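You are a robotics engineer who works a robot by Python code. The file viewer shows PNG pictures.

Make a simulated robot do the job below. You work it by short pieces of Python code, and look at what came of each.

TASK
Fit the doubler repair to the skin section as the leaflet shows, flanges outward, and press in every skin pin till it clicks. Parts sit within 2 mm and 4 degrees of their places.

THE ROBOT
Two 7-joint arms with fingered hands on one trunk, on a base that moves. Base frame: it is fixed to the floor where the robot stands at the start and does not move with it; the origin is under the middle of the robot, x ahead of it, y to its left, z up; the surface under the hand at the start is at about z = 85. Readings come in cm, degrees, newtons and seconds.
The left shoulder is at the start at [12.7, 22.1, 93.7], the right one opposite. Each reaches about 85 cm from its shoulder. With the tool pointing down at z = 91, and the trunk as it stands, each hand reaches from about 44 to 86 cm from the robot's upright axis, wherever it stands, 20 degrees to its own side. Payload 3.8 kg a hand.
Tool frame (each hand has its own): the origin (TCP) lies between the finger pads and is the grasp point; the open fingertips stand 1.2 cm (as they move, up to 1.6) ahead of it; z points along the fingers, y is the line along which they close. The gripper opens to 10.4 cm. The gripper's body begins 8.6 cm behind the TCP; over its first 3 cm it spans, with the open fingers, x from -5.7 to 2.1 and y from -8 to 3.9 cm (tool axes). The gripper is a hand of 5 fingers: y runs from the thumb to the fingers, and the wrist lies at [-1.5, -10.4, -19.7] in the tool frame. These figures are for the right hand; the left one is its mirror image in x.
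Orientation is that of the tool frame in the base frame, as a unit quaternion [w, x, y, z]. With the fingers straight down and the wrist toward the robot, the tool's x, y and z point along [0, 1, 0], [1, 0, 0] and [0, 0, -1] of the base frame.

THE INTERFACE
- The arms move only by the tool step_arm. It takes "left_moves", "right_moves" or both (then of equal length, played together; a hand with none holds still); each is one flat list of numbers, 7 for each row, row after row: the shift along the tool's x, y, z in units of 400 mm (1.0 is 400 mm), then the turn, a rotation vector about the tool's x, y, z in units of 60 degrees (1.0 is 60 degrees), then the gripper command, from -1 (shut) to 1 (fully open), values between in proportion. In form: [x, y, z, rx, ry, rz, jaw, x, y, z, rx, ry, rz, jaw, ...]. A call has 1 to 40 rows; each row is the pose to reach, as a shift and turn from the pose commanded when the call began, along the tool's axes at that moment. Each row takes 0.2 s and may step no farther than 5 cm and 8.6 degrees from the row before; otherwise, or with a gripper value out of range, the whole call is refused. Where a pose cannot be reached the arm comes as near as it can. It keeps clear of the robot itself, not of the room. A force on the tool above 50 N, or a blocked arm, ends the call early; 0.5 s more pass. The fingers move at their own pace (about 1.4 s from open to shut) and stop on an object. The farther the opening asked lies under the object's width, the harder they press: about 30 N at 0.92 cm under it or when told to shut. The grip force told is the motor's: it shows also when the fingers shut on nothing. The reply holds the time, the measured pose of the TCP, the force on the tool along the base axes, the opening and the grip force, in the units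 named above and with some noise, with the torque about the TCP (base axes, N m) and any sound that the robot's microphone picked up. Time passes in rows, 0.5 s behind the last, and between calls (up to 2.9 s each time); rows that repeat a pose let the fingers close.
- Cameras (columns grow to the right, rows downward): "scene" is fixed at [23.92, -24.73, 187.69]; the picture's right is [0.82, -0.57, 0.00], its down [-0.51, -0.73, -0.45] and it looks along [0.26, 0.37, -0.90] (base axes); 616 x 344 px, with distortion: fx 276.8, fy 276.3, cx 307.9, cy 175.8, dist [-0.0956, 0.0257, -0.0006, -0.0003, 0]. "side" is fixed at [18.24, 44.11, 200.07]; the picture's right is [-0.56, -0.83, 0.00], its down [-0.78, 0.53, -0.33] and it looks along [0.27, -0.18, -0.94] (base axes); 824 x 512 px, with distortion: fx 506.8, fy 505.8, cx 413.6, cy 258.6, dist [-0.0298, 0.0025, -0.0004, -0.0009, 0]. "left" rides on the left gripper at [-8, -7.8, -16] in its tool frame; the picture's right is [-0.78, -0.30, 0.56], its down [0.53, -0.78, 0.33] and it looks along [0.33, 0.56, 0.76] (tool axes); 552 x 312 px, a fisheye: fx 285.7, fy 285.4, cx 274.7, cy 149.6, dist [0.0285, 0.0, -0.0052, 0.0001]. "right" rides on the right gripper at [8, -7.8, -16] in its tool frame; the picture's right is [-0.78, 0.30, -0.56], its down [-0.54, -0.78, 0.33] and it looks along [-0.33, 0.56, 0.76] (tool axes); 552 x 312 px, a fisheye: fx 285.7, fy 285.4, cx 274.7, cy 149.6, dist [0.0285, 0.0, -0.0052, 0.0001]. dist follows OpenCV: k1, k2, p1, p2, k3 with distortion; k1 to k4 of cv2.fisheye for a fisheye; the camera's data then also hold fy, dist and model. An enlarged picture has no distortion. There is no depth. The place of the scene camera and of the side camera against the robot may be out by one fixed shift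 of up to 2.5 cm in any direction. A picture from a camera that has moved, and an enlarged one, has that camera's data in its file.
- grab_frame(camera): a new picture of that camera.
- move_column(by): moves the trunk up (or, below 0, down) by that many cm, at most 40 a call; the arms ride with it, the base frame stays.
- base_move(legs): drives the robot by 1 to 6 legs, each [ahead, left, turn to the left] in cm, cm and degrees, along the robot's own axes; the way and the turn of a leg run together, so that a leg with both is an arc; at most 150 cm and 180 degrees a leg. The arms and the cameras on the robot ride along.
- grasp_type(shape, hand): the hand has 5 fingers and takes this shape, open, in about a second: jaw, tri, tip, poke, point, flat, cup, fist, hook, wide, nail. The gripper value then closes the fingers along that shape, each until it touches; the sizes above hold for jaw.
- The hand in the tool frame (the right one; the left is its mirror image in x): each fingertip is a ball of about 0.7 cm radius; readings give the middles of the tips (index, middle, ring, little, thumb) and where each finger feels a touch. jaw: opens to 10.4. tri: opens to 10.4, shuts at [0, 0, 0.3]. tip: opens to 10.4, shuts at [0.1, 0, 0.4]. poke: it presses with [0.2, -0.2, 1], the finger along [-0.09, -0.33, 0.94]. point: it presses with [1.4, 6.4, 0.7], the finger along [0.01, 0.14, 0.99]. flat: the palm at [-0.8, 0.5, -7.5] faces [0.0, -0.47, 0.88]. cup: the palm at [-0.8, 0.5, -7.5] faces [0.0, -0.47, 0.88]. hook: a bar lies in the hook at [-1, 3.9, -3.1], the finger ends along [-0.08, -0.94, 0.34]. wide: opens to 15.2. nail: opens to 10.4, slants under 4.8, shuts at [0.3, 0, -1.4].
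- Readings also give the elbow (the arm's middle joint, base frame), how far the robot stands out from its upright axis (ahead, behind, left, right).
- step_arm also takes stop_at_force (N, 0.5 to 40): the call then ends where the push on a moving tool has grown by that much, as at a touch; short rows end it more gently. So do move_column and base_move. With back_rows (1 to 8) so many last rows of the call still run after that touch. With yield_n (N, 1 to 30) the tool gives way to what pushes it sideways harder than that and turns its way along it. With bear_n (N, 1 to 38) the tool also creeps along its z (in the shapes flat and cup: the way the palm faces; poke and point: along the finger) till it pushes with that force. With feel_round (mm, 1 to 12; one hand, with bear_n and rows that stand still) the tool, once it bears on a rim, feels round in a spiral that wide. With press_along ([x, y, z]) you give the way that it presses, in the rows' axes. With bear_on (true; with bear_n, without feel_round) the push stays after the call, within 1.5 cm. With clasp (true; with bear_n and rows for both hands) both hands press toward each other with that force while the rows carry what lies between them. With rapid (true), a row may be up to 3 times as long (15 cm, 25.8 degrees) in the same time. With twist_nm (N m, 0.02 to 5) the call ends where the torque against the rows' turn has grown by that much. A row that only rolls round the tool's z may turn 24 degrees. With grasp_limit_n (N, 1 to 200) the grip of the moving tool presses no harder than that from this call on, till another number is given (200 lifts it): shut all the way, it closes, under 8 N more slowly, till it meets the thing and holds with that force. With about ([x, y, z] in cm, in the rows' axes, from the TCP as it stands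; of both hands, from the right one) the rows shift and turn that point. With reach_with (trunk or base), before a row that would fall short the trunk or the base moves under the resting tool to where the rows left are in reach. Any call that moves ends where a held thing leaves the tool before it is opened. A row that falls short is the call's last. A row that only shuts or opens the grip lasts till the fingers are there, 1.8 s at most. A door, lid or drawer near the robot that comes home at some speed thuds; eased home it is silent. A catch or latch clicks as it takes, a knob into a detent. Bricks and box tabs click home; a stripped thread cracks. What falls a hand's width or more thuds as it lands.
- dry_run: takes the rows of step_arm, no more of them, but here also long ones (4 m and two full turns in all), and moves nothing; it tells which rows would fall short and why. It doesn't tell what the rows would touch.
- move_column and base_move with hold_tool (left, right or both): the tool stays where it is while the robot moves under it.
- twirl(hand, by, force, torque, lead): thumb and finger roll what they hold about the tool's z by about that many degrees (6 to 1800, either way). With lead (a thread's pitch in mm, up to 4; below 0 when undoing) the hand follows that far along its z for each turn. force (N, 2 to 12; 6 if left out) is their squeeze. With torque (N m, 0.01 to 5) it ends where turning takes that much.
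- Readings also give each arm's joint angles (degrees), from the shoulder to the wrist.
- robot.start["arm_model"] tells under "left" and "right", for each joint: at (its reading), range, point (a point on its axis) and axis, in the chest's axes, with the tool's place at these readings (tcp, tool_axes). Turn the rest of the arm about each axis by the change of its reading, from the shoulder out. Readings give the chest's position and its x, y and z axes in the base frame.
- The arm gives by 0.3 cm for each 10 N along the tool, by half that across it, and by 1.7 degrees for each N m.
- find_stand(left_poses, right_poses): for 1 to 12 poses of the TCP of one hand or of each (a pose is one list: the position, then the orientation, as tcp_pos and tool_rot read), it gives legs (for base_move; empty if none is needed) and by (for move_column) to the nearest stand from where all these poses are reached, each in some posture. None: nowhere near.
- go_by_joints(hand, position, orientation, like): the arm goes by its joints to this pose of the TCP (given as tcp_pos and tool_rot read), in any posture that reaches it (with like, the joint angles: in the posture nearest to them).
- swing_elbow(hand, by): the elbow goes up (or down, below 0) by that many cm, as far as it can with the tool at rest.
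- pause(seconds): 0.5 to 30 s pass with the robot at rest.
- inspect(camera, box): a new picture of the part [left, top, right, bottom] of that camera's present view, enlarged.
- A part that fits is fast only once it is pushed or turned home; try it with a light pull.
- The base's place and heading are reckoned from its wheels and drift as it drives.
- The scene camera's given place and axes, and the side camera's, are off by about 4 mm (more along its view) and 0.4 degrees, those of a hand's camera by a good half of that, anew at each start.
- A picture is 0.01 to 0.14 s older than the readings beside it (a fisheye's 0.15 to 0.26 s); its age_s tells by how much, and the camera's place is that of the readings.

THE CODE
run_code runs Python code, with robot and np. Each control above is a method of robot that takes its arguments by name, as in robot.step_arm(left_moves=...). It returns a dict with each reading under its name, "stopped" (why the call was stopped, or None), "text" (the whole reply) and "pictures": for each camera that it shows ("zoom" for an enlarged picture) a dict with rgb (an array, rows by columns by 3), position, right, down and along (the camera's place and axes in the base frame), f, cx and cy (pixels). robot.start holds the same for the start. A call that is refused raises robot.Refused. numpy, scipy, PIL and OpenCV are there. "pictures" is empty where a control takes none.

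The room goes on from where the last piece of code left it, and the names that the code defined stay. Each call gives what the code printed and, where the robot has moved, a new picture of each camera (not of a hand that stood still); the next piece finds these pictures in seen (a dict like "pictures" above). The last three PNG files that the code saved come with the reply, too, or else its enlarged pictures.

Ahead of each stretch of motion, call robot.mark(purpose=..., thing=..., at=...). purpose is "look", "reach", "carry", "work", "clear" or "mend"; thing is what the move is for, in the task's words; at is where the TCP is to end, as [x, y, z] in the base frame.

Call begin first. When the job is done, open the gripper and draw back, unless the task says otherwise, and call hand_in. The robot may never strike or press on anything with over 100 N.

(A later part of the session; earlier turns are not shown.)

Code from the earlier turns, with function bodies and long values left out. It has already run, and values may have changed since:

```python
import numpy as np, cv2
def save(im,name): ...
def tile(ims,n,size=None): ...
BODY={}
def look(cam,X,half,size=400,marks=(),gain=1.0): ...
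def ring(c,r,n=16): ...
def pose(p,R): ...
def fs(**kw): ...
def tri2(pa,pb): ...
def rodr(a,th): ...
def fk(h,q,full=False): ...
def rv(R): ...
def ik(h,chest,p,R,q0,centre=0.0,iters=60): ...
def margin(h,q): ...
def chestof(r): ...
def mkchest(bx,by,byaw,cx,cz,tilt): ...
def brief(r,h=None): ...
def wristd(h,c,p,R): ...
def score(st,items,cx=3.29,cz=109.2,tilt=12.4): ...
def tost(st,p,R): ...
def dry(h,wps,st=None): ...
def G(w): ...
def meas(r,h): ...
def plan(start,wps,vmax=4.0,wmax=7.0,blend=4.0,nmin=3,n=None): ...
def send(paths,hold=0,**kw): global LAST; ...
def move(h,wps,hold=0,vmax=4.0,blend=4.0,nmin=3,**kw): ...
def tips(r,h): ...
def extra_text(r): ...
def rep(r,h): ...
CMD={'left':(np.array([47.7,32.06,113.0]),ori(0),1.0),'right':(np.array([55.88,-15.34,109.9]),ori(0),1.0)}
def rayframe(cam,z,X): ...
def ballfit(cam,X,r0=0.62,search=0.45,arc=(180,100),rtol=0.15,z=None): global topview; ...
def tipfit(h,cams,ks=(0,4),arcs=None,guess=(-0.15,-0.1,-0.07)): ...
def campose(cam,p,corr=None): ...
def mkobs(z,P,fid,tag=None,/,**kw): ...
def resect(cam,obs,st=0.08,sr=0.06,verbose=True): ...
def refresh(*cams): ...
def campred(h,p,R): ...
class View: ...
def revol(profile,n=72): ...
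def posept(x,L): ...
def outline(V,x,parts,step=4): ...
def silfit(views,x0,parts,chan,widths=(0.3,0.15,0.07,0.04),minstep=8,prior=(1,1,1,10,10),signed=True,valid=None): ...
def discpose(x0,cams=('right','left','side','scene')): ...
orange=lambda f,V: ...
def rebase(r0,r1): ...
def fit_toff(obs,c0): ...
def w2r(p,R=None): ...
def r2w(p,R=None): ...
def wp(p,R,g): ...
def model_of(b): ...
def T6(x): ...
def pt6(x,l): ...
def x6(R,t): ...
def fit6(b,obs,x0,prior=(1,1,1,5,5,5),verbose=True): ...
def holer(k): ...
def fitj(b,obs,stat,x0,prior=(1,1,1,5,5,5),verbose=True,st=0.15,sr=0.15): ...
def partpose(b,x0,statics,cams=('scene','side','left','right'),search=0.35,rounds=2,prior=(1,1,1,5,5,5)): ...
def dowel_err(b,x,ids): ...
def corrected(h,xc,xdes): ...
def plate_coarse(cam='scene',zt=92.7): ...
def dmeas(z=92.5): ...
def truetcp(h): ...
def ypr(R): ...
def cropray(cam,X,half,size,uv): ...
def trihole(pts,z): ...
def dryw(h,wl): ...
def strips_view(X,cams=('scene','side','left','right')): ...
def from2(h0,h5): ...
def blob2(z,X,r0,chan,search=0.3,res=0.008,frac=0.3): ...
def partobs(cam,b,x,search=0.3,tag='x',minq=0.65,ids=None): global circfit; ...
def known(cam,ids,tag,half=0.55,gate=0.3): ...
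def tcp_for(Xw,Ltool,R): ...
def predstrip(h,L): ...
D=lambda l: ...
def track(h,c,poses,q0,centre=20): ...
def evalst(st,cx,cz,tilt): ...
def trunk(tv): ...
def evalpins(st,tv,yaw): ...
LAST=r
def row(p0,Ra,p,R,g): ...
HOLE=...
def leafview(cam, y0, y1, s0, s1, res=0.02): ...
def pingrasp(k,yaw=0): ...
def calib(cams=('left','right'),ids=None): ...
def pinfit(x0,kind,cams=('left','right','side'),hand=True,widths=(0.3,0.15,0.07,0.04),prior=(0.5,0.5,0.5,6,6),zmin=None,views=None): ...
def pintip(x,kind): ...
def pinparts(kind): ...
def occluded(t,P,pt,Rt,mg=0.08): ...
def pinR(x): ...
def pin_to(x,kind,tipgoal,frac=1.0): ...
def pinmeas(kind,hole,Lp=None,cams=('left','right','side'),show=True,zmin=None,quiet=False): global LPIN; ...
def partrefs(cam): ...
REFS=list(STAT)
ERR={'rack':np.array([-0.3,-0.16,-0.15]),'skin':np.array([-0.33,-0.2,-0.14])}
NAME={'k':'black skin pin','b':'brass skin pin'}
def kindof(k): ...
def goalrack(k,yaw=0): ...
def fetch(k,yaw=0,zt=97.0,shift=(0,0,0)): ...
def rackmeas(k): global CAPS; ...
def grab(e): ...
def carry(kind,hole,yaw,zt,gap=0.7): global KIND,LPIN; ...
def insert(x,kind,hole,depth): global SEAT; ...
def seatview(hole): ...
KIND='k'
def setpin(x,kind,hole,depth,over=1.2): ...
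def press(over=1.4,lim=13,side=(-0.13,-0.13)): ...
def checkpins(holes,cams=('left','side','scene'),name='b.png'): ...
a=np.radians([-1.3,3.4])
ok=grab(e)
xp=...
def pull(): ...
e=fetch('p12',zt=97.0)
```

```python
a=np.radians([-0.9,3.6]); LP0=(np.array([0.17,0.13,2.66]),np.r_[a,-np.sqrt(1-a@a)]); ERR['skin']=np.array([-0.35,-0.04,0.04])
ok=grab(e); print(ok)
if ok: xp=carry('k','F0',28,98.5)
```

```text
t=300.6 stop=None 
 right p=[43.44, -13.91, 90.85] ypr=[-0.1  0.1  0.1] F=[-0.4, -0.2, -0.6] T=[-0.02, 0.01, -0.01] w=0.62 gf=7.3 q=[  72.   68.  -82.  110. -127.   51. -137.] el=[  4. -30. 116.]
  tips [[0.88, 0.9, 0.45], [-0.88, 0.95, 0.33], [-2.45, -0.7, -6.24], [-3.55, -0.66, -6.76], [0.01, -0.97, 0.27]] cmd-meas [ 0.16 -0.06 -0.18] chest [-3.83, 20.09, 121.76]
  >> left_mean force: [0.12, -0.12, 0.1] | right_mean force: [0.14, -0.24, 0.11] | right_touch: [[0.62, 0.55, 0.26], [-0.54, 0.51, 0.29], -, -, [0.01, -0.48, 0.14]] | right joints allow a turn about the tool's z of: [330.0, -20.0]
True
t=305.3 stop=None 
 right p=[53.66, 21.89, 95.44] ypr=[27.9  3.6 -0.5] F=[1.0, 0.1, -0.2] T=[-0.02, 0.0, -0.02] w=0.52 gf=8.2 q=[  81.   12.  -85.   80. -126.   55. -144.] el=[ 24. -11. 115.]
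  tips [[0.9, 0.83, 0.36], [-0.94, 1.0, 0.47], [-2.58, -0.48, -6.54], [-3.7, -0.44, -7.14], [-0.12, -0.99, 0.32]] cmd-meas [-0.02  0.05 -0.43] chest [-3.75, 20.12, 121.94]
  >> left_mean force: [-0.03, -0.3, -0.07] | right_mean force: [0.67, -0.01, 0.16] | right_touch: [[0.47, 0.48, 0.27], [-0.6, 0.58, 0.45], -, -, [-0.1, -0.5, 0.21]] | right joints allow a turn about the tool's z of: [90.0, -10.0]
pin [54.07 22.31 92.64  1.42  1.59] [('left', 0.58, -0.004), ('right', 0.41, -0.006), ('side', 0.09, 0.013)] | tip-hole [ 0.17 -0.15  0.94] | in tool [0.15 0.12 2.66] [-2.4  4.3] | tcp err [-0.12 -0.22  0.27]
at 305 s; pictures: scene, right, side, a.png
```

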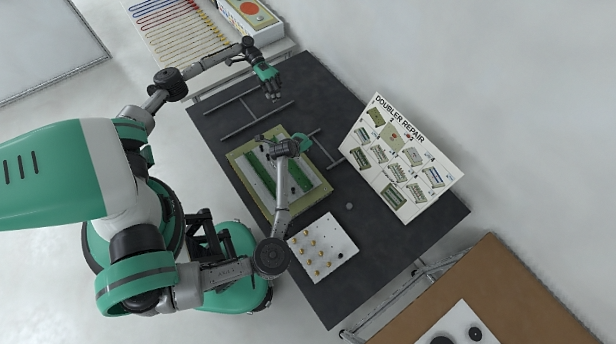

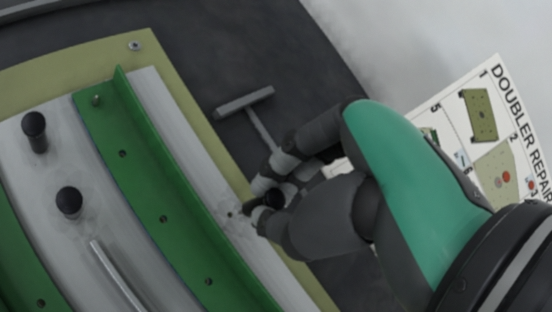

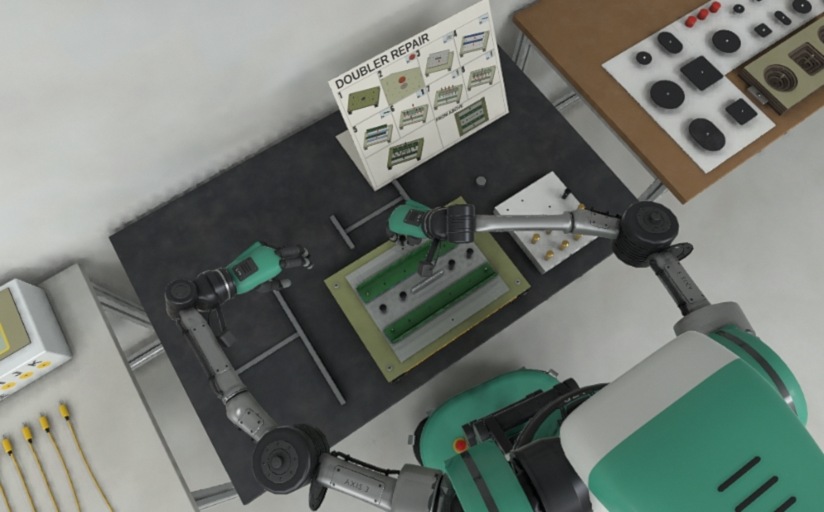

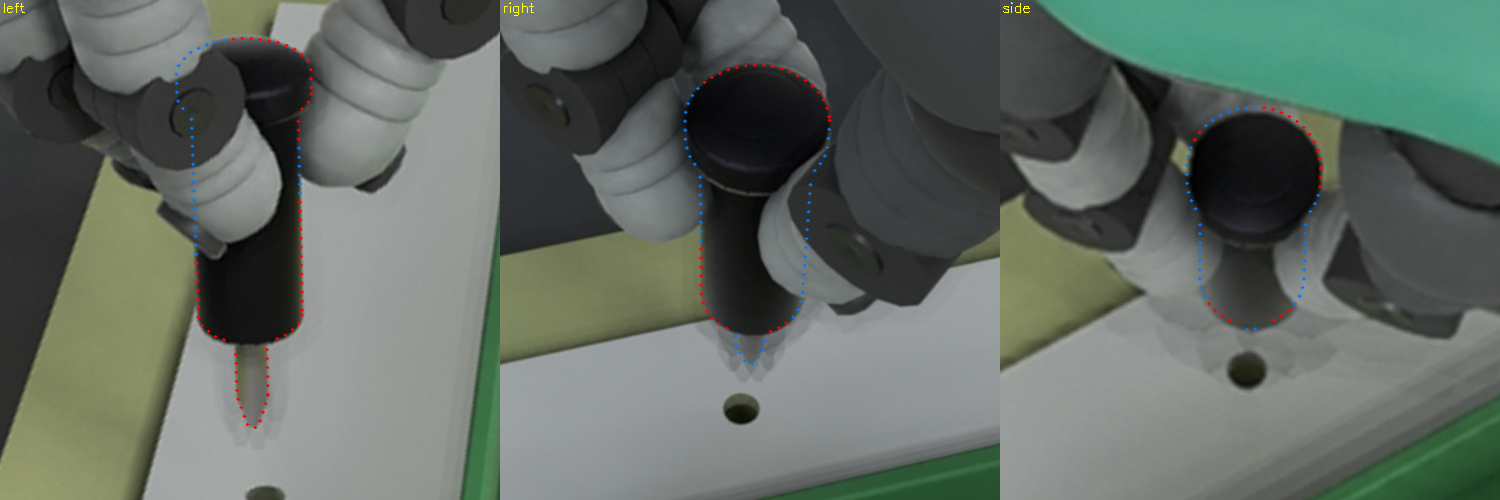

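```python
print(setpin(xp,'k','F0',0.6,over=1.4))
```

```text
t=306.9 stop=None 
 right p=[53.33, 22.23, 93.97] ypr=[28.   4.2 -2.8] F=[-1.0, 0.9, 3.4] T=[-0.06, -0.02, 0.0] w=0.56 gf=8.2 q=[  80.   11.  -87.   80. -130.   55. -142.] el=[ 24. -11. 115.]
  tips [[0.79, 0.85, 0.44], [-0.94, 1.0, 0.47], [-2.58, -0.48, -6.54], [-3.7, -0.44, -7.14], [0.05, -1.1, 0.25]] cmd-meas [ 0.02 -0.04 -0.49] chest [-3.79, 20.11, 121.95]
  >> right_touch: [[0.5, 0.45, 0.3], [-0.57, 0.49, 0.41], -, -, [-0.11, -0.48, 0.2]] | right joints allow a turn about the tool's z of: [90.0, -20.0]
t=308.6 stop=None 
 right p=[53.34, 22.14, 92.52] ypr=[28.2  4.9 -2.8] F=[1.3, -1.5, 14.9] T=[0.01, -0.12, 0.0] w=0.54 gf=12.6 q=[  79.   12.  -88.   80. -132.   53. -141.] el=[ 23. -10. 114.]
  tips [[0.82, 0.41, 0.21], [-0.88, 1.02, 0.44], [-2.58, -0.48, -6.54], [-3.6, -0.52, -7.11], [-0.16, -0.71, 0.12]] cmd-meas [-0.04 -0.13 -1.29] chest [-3.92, 20.1, 121.68]
  >> right_touch: [[0.36, 0.39, 0.55], [-0.57, 0.66, 0.93], -, -, [-0.16, -0.31, 0.15]] | right joints allow a turn about the tool's z of: [90.0, -20.0] | heard: snap
snap True
t=310.1 stop=None 
 right p=[53.27, 22.07, 92.93] ypr=[28.2  4.2 -2.6] F=[1.0, -1.0, -6.1] T=[0.01, 0.0, 0.02] w=0.33 gf=8.1 q=[  80.   12.  -88.   80. -131.   54. -141.] el=[ 24. -10. 114.]
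  tips [[0.85, 0.45, 0.36], [-0.95, 1.04, 0.48], [-2.58, -0.48, -6.54], [-3.6, -0.52, -7.11], [0.06, -0.69, 0.21]] cmd-meas [ 0.03 -0.06 -0.11] chest [-3.65, 19.97, 121.83]
  >> left_mean force: [0.02, 0.21, -0.03] | right_mean force: [0.5, -0.88, -6.22] | right_touch: [[0.41, 0.5, 0.12], [-0.53, 0.84, 0.89], -, -, [0.05, -0.25, 0.2]] | right joints allow a turn about the tool's z of: [90.0, -20.0]
pull -6.22
True
at 310 s; pictures: scene, right, side, a.png
```

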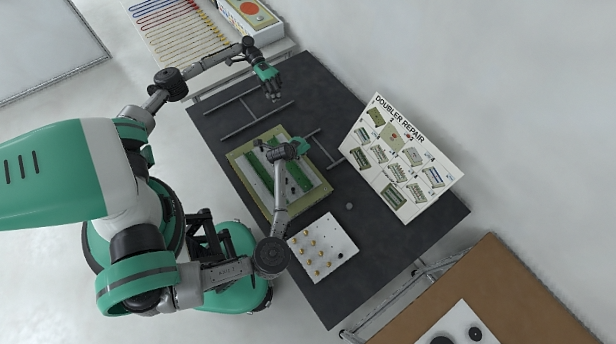

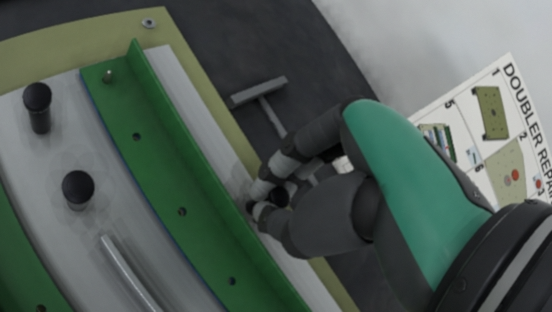

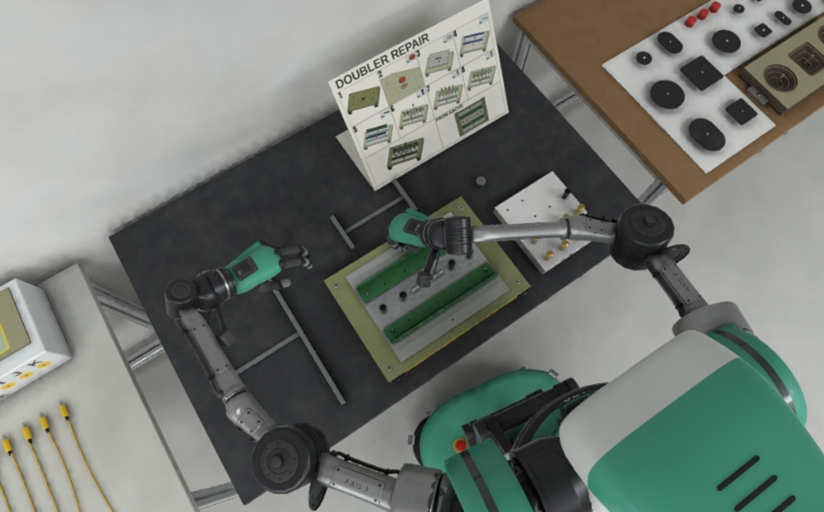

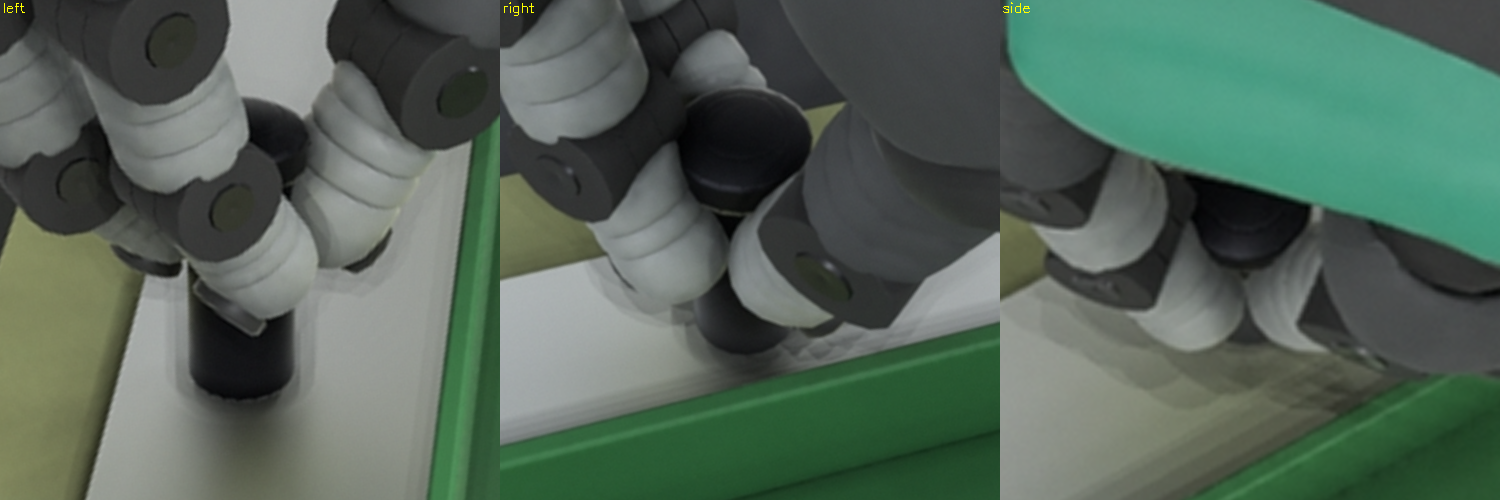

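```python
REFS.remove('d_F0')
def fetch(k,yaw=0,zt=97.0,w0=2.7,sy=0.0):
    p,R,_=CMD['right']; g=G(2.7); g0=G(w0); pg,Rg=goalrack(k,yaw); pg=pg-ERR['rack']; p=p+R@[0,sy,0]
    robot.mark(purpose='clear',thing=NAME[KIND],at=[float(p[0]),float(p[1]),zt])
    r=send({'right':[(p-[0,0,0.1],R,g0)]}); 
    if r['right_gripper_width']<w0-0.4: r=send({'right':[CMD['right']]})
    print('opened',r['right_gripper_width'],r['right_contact_force'],r.get('right_touch'))
    robot.mark(purpose='reach',thing=NAME[kindof(k)],at=[float(v) for v in w2r(pg)])
    pw=r2w(p); d=pg-pw; d[2]=0; d/=np.linalg.norm(d)
    wl=[(np.r_[p[:2],zt-0.6],R,g0),wp(np.r_[pw[:2]+3*d[:2],zt+0.3],R,g0),wp(np.r_[pg[:2]-3*d[:2],min(zt,96.0)],Rg,g),wp(pg+[0,0,3.6],Rg,g),wp(pg,Rg,g)]
    r=send({'right':plan(CMD['right'],wl,vmax=3.2,blend=1.5)},hold=2); rep(r,'right')
    return rackmeas(k)
e=fetch('p13',zt=97.0,w0=2.0,sy=0.15)
checkpins(['F0'])
```

```text
opened 1.98 [2.1, 1.2, 3.6] [None, None, None, None, [0.32, -2.51, -0.09]]
t=316.4 stop=None 
 right p=[43.57, -18.69, 90.66] ypr=[-0.3 -0.   0. ] F=[-0.3, -0.8, -0.1] T=[0.03, -0.01, -0.01] w=2.48 gf=0.0 q=[  73.   71.  -83.  105. -121.   46. -145.] el=[  3. -31. 118.]
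  tips [[0.89, 2.04, 0.4], [-0.77, 1.97, 0.36], [-2.49, -0.76, -5.54], [-3.67, -0.76, -6.26], [-0.01, -2.14, 0.23]] cmd-meas [-0.01  0.2   0.01] chest [-3.73, 20.0, 121.79]
  >> left_mean force: [-0.12, 0.21, 0.02] | right_mean force: [-0.27, 0.05, -0.02] | right joints allow a turn about the tool's z of: [330.0, -10.0]
rack pin in tool [0.34 0.02 0.13] [('right', 0.46, -0.001)] -> shift [-0.24  0.2   0.  ]
resect left 4 dt(world) [-0.106 -0.034 -0.082] dr [ 0.01  -0.092  0.051] res med 0.004 max 0.006
F0 [0.02 0.01 0.04 0.05 0.67] [('left', 0.81), ('side', 0.85), ('scene', 0.88)]
at 316 s; pictures: scene, right, side, a.png, b.png
```

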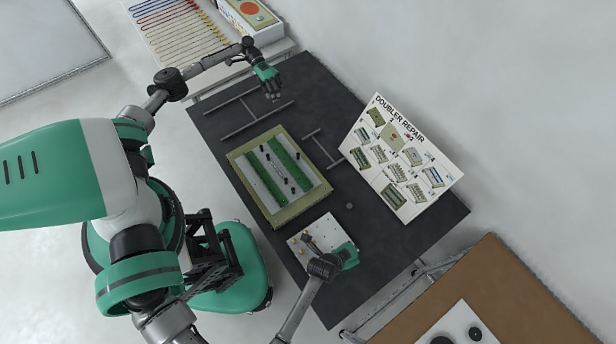

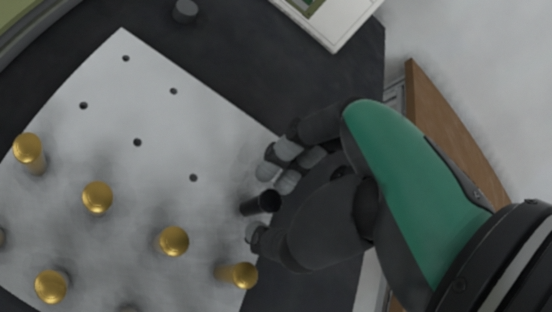

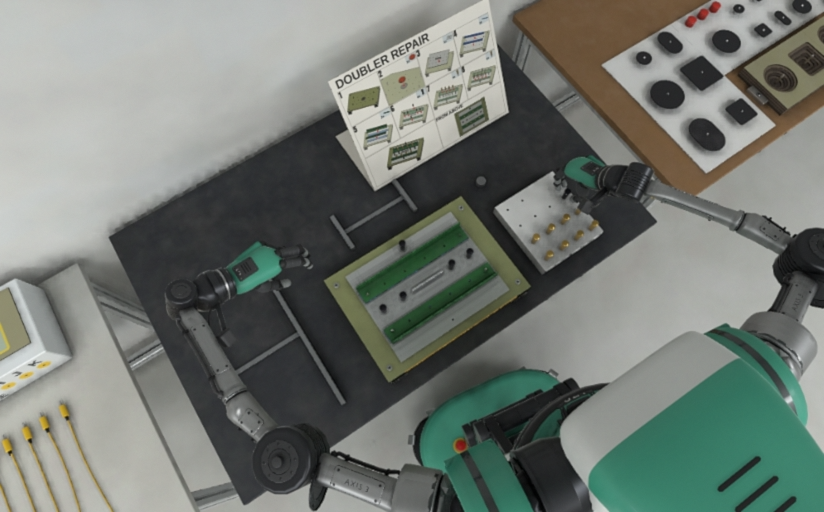

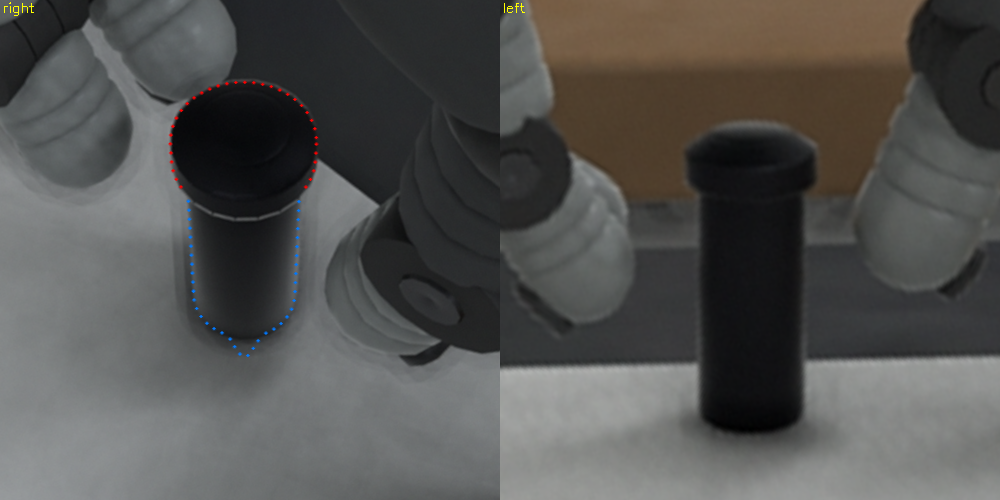

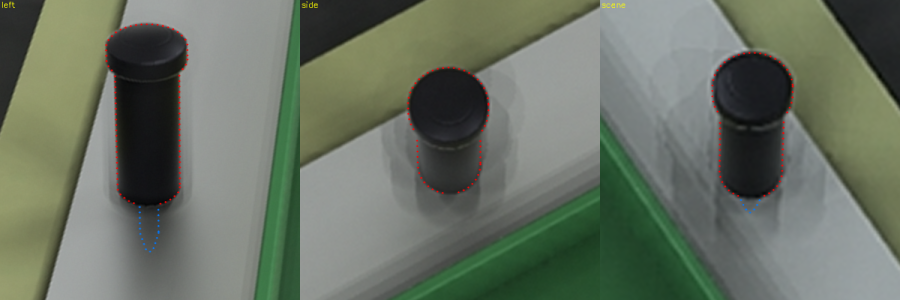

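```python
xa,_=partpose('g2',np.r_[BODY['g2'],0,0],REFS,cams=('scene','side','left'),prior=(1,1,1,5,0.5,5),search=0.2)
_send0=send
def send(paths,hold=0,**kw):
    for h,v in paths.items():
        if len(v)>9:
            t_=dryw(h,list(v))[0]
            if not t_.startswith('every'): raise RuntimeError(t_)
    return _send0(paths,hold,**kw)
ok=grab(e+[0,0,0.1]); print(ok)
if ok: xp=carry('k','N0',3,98.5)
```

```text
pose g2 [48.861 22.496 90.947  0.046  0.    -0.067] sd [0.005 0.005 0.009 0.038 0.5   0.063]
    scene g2_1:0.008 g2_2:0.008 g2_3:0.001 g2_4:0.014 
    side g2_1:0.007 g2_2:0.004 g2_3:0.004 g2_4:0.011 
    left g2_1:0.003 g2_2:0.003 g2_3:0.003 g2_4:0.002 scFR:0.006 scFL:0.006 scNR:0.005 d_N0:0.003 ('| view', array([-0.1 , -0.03, -0.09]), array([ 0.  , -0.08,  0.05]))
t=318.6 stop=None 
 right p=[43.41, -18.34, 90.83] ypr=[-0.3 -0.   0. ] F=[-0.3, 0.2, -0.3] T=[0.01, -0.02, 0.01] w=0.77 gf=7.3 q=[  73.   71.  -83.  106. -122.   47. -144.] el=[  2. -31. 117.]
  tips [[0.87, 0.91, 0.42], [-0.84, 0.95, 0.35], [-2.45, -0.76, -6.19], [-3.62, -0.7, -6.82], [-0.05, -1.16, 0.11]] cmd-meas [-0.09  0.05 -0.06] chest [-3.73, 20.0, 121.79]
  >> left_mean force: [-0.15, -0.18, -0.04] | right_mean force: [0.38, -0.09, 0.05] | right_touch: [[0.49, 0.53, 0.31], [-0.53, 0.53, 0.32], -, -, [0.04, -0.53, 0.12]] | right joints allow a turn about the tool's z of: [330.0, -10.0]
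True
t=323.5 stop=None 
 right p=[33.61, 22.3, 95.37] ypr=[ 2.6  3.5 -0.9] F=[0.0, 0.6, 0.0] T=[-0.02, -0.01, 0.03] w=0.65 gf=7.9 q=[  81.   16.  -94.  122. -145.   94.  -88.] el=[ 23. -12. 115.]
  tips [[0.84, 0.74, 0.42], [-0.84, 0.95, 0.35], [-2.51, -0.42, -6.67], [-3.71, -0.48, -6.98], [-0.08, -1.16, 0.2]] cmd-meas [-0.06 -0.17 -0.36] chest [-3.77, 20.15, 122.01]
  >> left_mean force: [-0.24, 0.21, -0.07] | right_mean force: [-0.17, 0.32, 0.0] | right_touch: [[0.53, 0.57, 0.18], [-0.57, 0.51, 0.25], -, -, [0.07, -0.52, 0.14]] | right joints allow a turn about the tool's z of: [280.0, -70.0]
pin [34.01 22.45 92.63 -0.09 -1.9 ] [('left', 0.53, -0.004), ('right', 0.35, -0.001), ('side', 0.04, -0.023)] | tip-hole [ 0.2  -0.02  0.93] | in tool [0.09 0.2  2.58] [-0.6  1.5] | tcp err [-0.25  0.02  0.18]
at 324 s; pictures: scene, right, side, a.png
```

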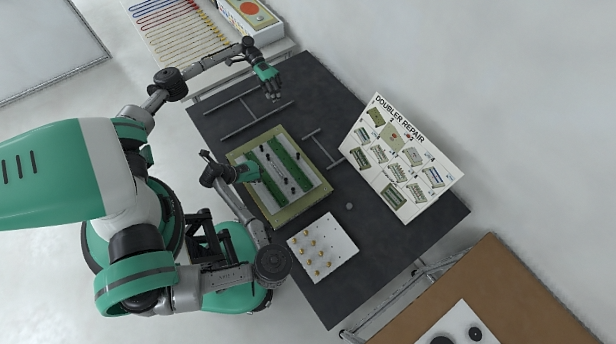

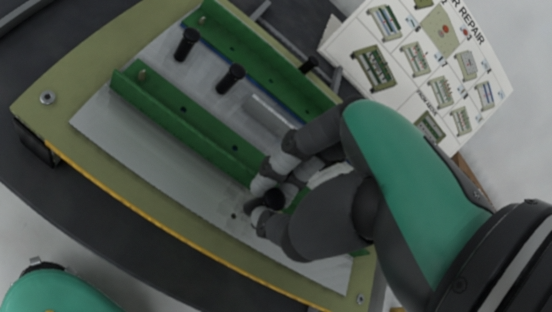

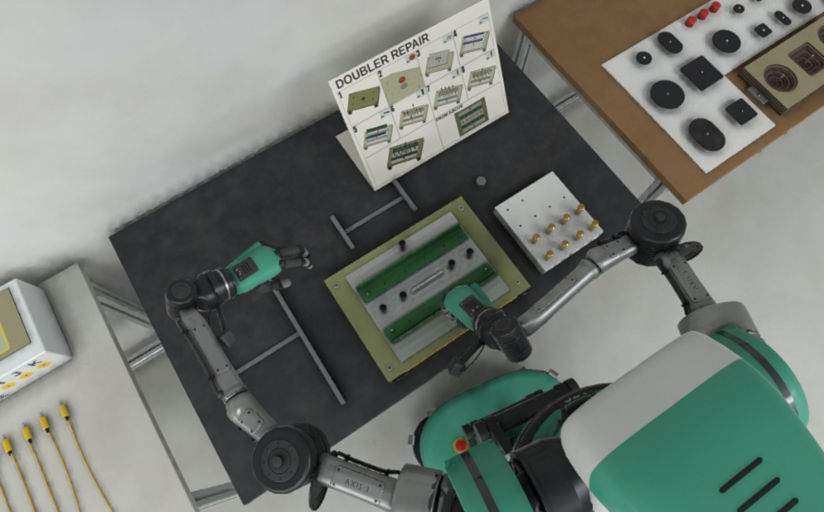

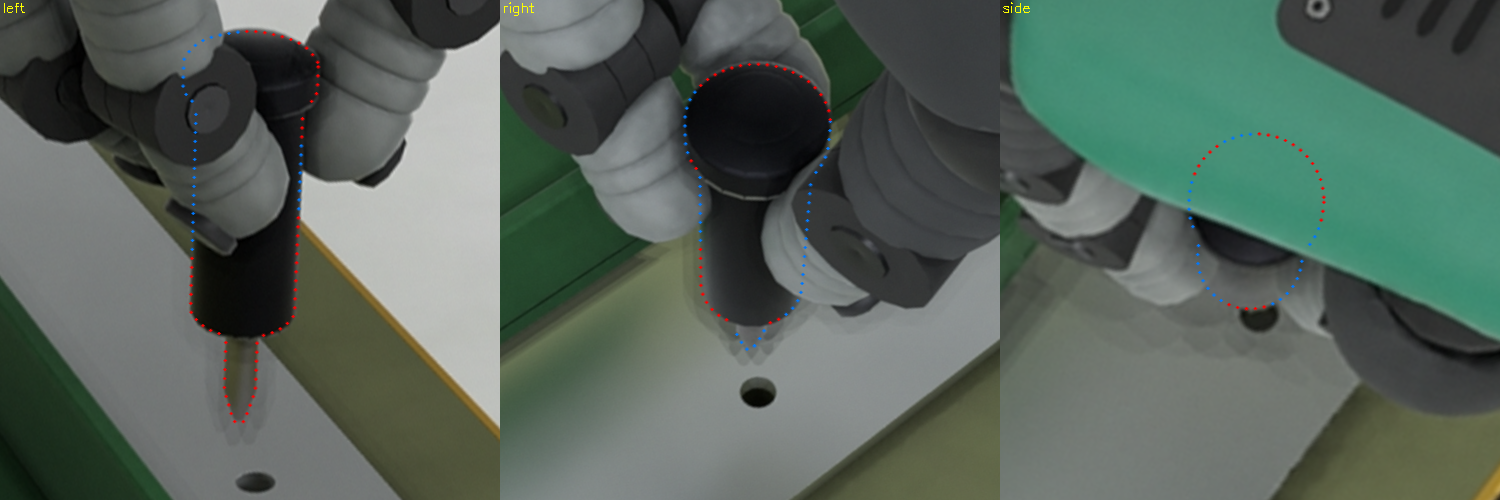

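```python
print(setpin(xp,'k','N0',0.6,over=1.3))
```

```text
t=325.1 stop=None 
 right p=[33.37, 22.05, 93.98] ypr=[ 2.5  1.8 -0.4] F=[0.0, 0.3, 3.3] T=[-0.01, 0.0, 0.01] w=0.65 gf=8.3 q=[  80.   16.  -95.  121. -145.   92.  -88.] el=[ 23. -13. 115.]
  tips [[0.78, 0.82, 0.44], [-0.9, 0.94, 0.36], [-2.51, -0.42, -6.67], [-3.71, -0.48, -6.98], [-0.08, -1.16, 0.2]] cmd-meas [ 0.11  0.09 -0.48] chest [-3.81, 20.13, 122.02]
  >> right_touch: [[0.57, 0.54, 0.39], [-0.6, 0.55, 0.25], -, -, [-0.09, -0.53, 0.16]] | right joints allow a turn about the tool's z of: [280.0, -70.0]
t=326.9 stop=None 
 right p=[33.47, 22.11, 92.76] ypr=[ 2.6  3.  -0.3] F=[1.9, -0.5, 26.2] T=[-0.07, -0.31, -0.01] w=0.7 gf=13.0 q=[  79.   16.  -97.  121. -148.   91.  -87.] el=[ 22. -13. 114.]
  tips [[0.78, 0.82, 0.44], [-0.96, 0.79, 0.25], [-2.51, -0.42, -6.67], [-3.71, -0.48, -6.98], [-0.13, -1.0, 0.12]] cmd-meas [-0.12 -0.1  -1.41] chest [-3.98, 20.12, 122.08]
  >> right_touch: [[0.47, 0.46, 0.37], [-0.54, 0.54, 0.72], -, -, [-0.01, -0.58, 0.18]] | right joints allow a turn about the tool's z of: [280.0, -70.0] | heard: snap
snap True
t=328.1 stop=None 
 right p=[33.29, 22.03, 93.14] ypr=[ 2.6  1.7 -0.4] F=[1.2, 0.2, -5.9] T=[-0.01, -0.01, 0.01] w=0.45 gf=7.8 q=[  79.   16.  -96.  121. -146.   91.  -88.] el=[ 23. -13. 114.]
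  tips [[0.87, 0.82, 0.42], [-0.89, 0.83, 0.33], [-2.51, -0.42, -6.67], [-3.71, -0.48, -6.98], [-0.02, -0.75, 0.19]] cmd-meas [ 0.06 -0.02 -0.08] chest [-3.79, 20.19, 121.96]
  >> left_mean force: [0.02, -0.02, -0.41] | right_mean force: [2.23, 0.84, -5.29] | right_touch: [[0.61, 0.73, 0.31], [-0.49, 0.59, 0.83], -, -, [0.09, -0.39, -0.08]] | right joints allow a turn about the tool's z of: [280.0, -70.0]
pull -5.29
True
at 328 s; pictures: scene, right, side, a.png
```

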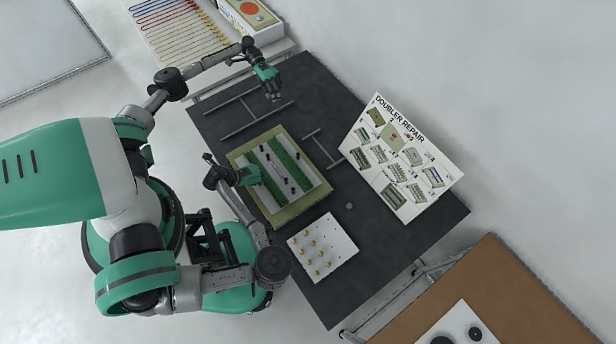

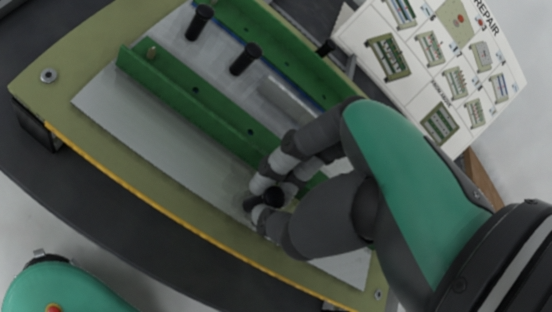

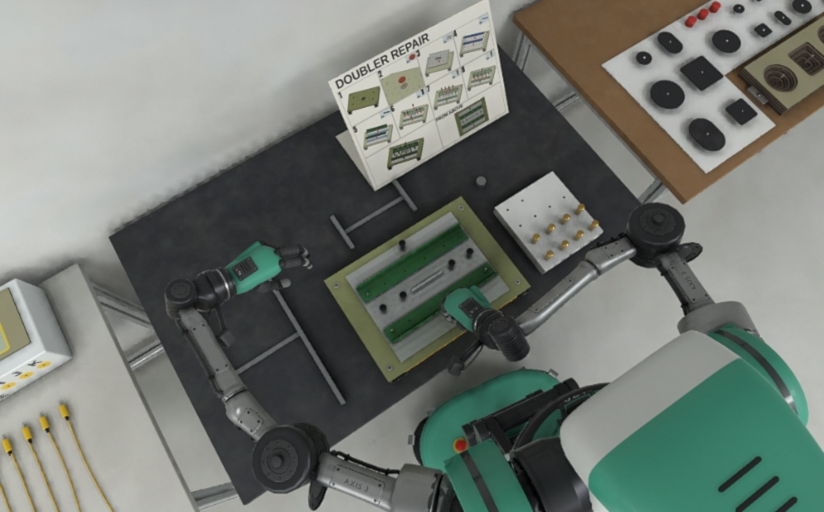

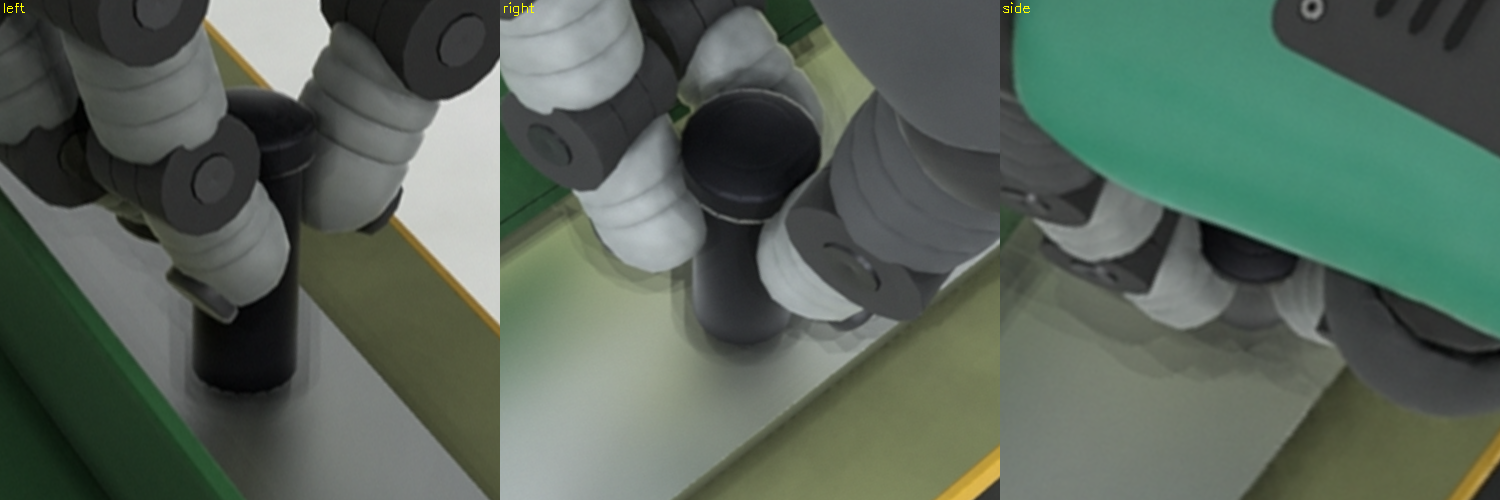

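```python
REFS.remove('d_N0'); ERR['rack']=np.array([-0.42,0.0,0.0])
e=fetch('p20',zt=96.8,w0=2.0,sy=-0.1)
checkpins(['N0'])
```

```text
opened 1.97 [0.4, -0.1, 0.4] None
t=332.7 stop=None 
 right p=[38.54, -5.0, 90.78] ypr=[-0.3 -0.1  0.1] F=[-0.3, -0.7, 0.2] T=[0.02, -0.04, -0.01] w=2.54 gf=0.1 q=[  76.   65.  -92.  125. -139.   59. -116.] el=[  6. -30. 117.]
  tips [[0.92, 1.97, 0.43], [-0.74, 2.09, 0.37], [-2.49, -0.74, -5.66], [-3.6, -0.79, -6.12], [-0.02, -2.15, 0.3]] cmd-meas [-0.01  0.07 -0.06] chest [-3.78, 20.16, 121.89]
  >> left_mean force: [-0.21, -0.11, 0.11] | right_mean force: [0.07, 0.02, 0.32] | right joints allow a turn about the tool's z of: [310.0, -30.0]
rack pin in tool [0.18 0.12 0.28] [('right', 0.42, -0.001)] -> shift [-0.14  0.04  0.  ]
resect left 3 dt(world) [-0.009 -0.151 -0.077] dr [ 0.039 -0.051  0.005] res med 0.002 max 0.002
N0 [ 0.    0.    0.04  0.82 -1.11] [('left', 0.79), ('side', 0.75), ('scene', 0.88)]
at 333 s; pictures: scene, right, side, a.png, b.png
```

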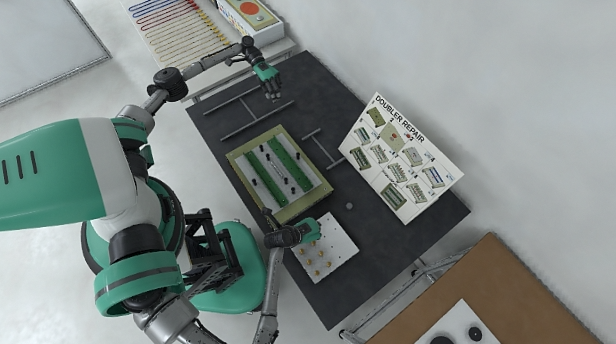

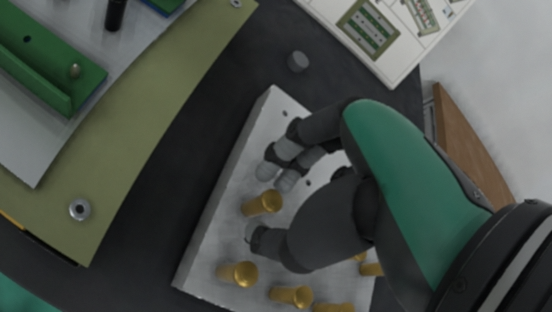

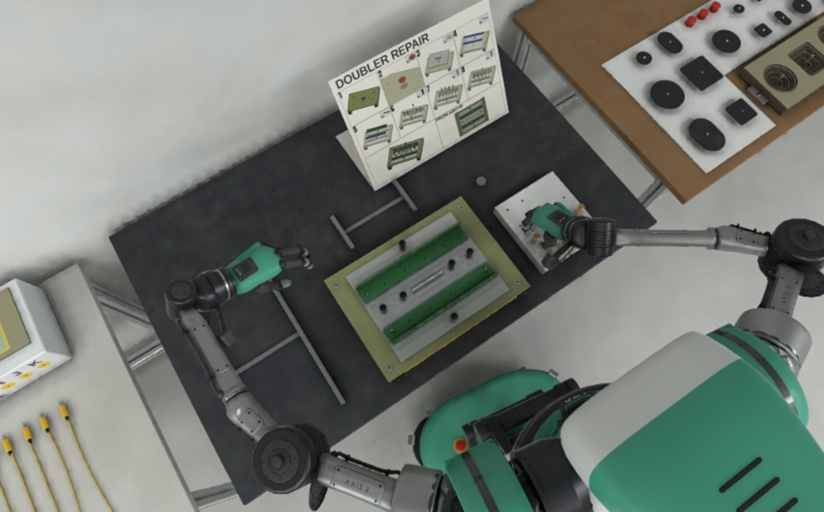

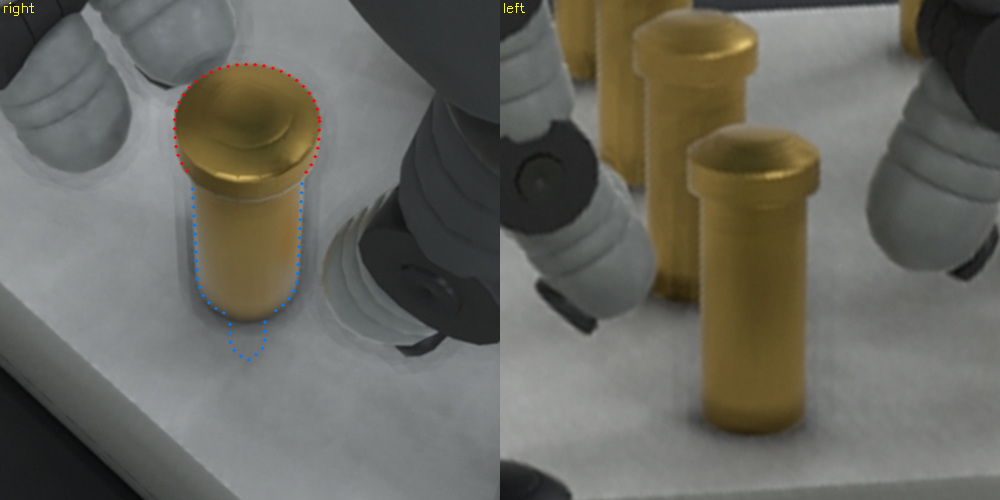

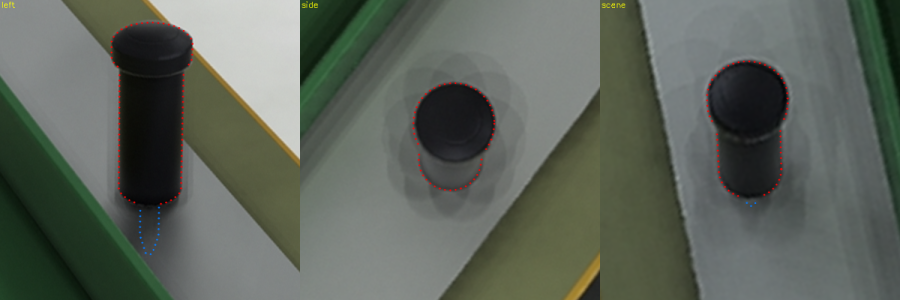

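```python
a=np.radians([-0.9,3.2]); LP0=(np.array([0.15,0.14,2.64]),np.r_[a,-np.sqrt(1-a@a)]); ERR['skin']=np.array([-0.3,-0.06,0.1])
ok=grab(e+[0,0,0.03]); print(ok)
if ok: xp=carry('b','A4',3,99.5,gap=0.8)
```

```text
t=335.0 stop=None 
 right p=[38.45, -4.84, 90.98] ypr=[-0.3  0.1  0.1] F=[0.5, -0.6, 0.1] T=[0.0, -0.02, 0.03] w=0.49 gf=8.0 q=[  76.   65.  -92.  125. -140.   60. -116.] el=[  6. -30. 117.]
  tips [[0.95, 0.76, 0.4], [-0.87, 0.94, 0.41], [-2.49, -0.73, -6.37], [-3.6, -0.77, -6.78], [0.05, -1.1, 0.31]] cmd-meas [-0.06 -0.05 -0.23] chest [-3.76, 20.16, 121.89]
  >> left_mean force: [-0.08, -0.08, 0.04] | right_mean force: [0.67, 0.07, -0.02] | right_touch: [[0.43, 0.33, 0.43], [-0.48, 0.55, 0.36], -, -, [-0.14, -0.59, 0.09]] | right joints allow a turn about the tool's z of: [310.0, -30.0]
True
t=339.1 stop=None 
 right p=[48.33, 13.97, 96.63] ypr=[ 2.9  3.1 -0.7] F=[-0.7, -0.6, -0.4] T=[0.02, 0.01, 0.03] w=0.48 gf=5.9 q=[  85.   25.  -90.  102. -136.   73. -110.] el=[ 21. -17. 117.]
  tips [[0.91, 0.83, 0.42], [-0.77, 0.91, 0.39], [-2.54, -0.54, -6.62], [-3.68, -0.61, -7.11], [0.1, -1.14, 0.28]] cmd-meas [ 0.14  0.04 -0.25] chest [-3.82, 20.11, 121.83]
  >> left_mean force: [-0.13, -0.1, 0.18] | right_mean force: [-0.58, 0.27, 0.22] | right_touch: [[0.47, 0.42, 0.29], [-0.47, 0.62, 0.36], -, -, [-0.04, -0.6, 0.22]] | right joints allow a turn about the tool's z of: [130.0, -40.0]
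pin [48.71 14.47 93.83  2.31 -1.08] [('left', 0.56, -0.012), ('right', 0.31, 0.003), ('side', 0.24, -0.002)] | tip-hole [-0.12  0.17  0.79] | in tool [0.14 0.14 2.63] [-2.8  1.7] | tcp err [-0.45  0.02  0.08]
at 339 s; pictures: scene, right, side, a.png
```

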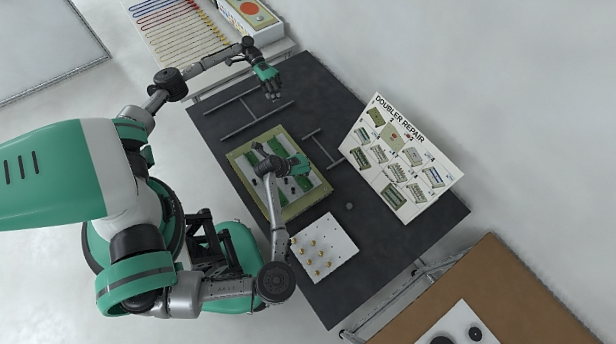

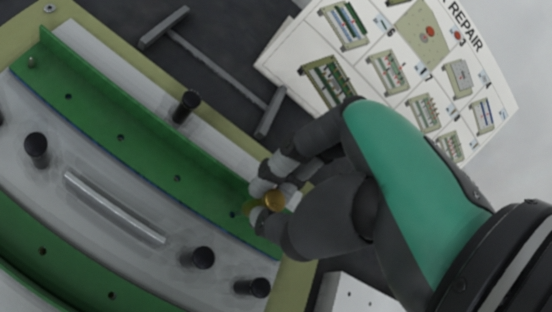

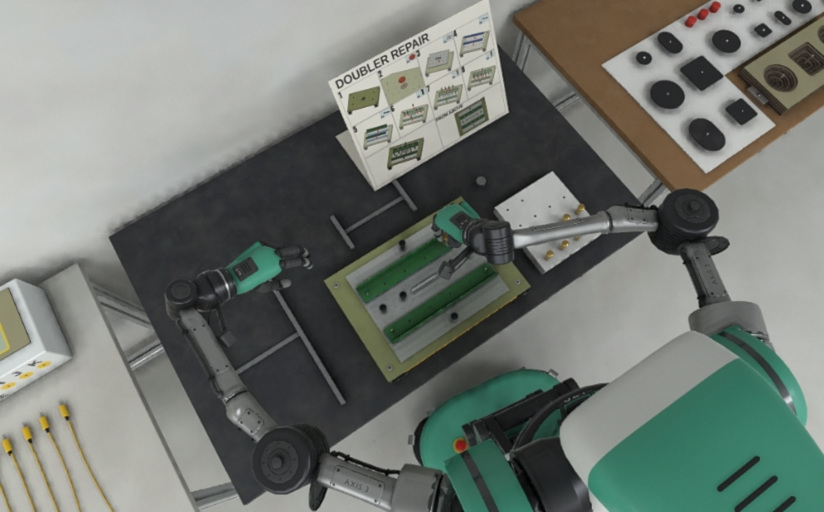

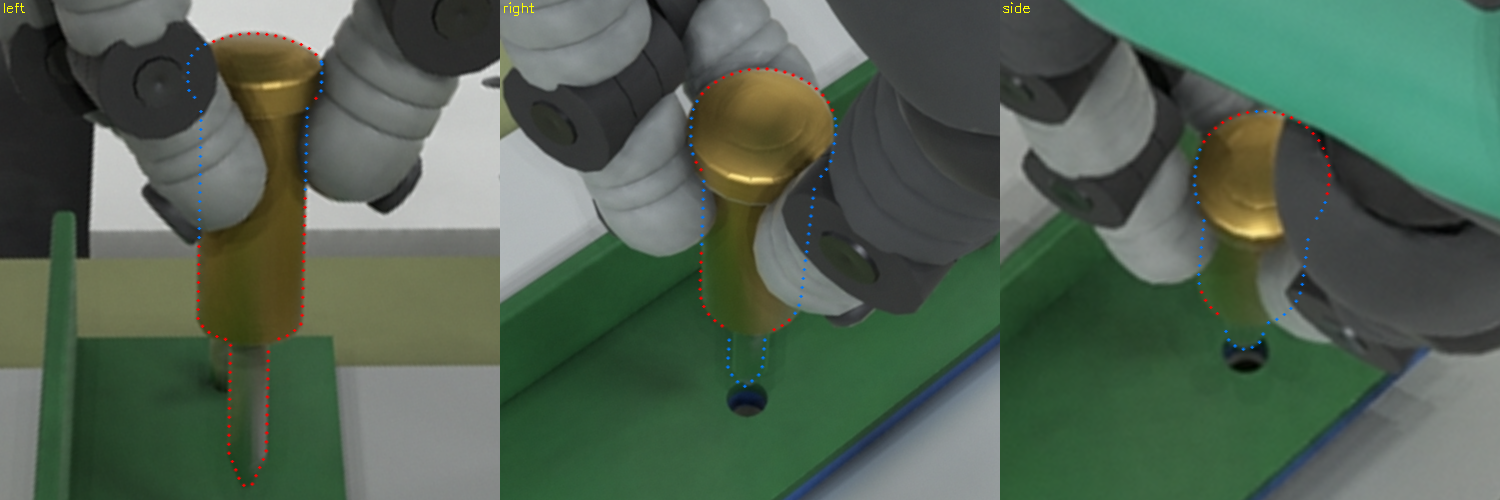

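```python
tip=pintip(xp,'b'); Xt=tip+[0,0,0.5]
ims=[look(c_,Xt,1.8,500,gain=1.5) for c_ in('left','right','side')]+[look(c_,Xt,1.8,500,gain=1.5,marks=[tip,ring(xp[:3],0.6),HOLE['A4']]) for c_ in('left','right','side')]
save(tile(ims,3),'a.png')
```

```text
at 339 s; pictures: a.png
```

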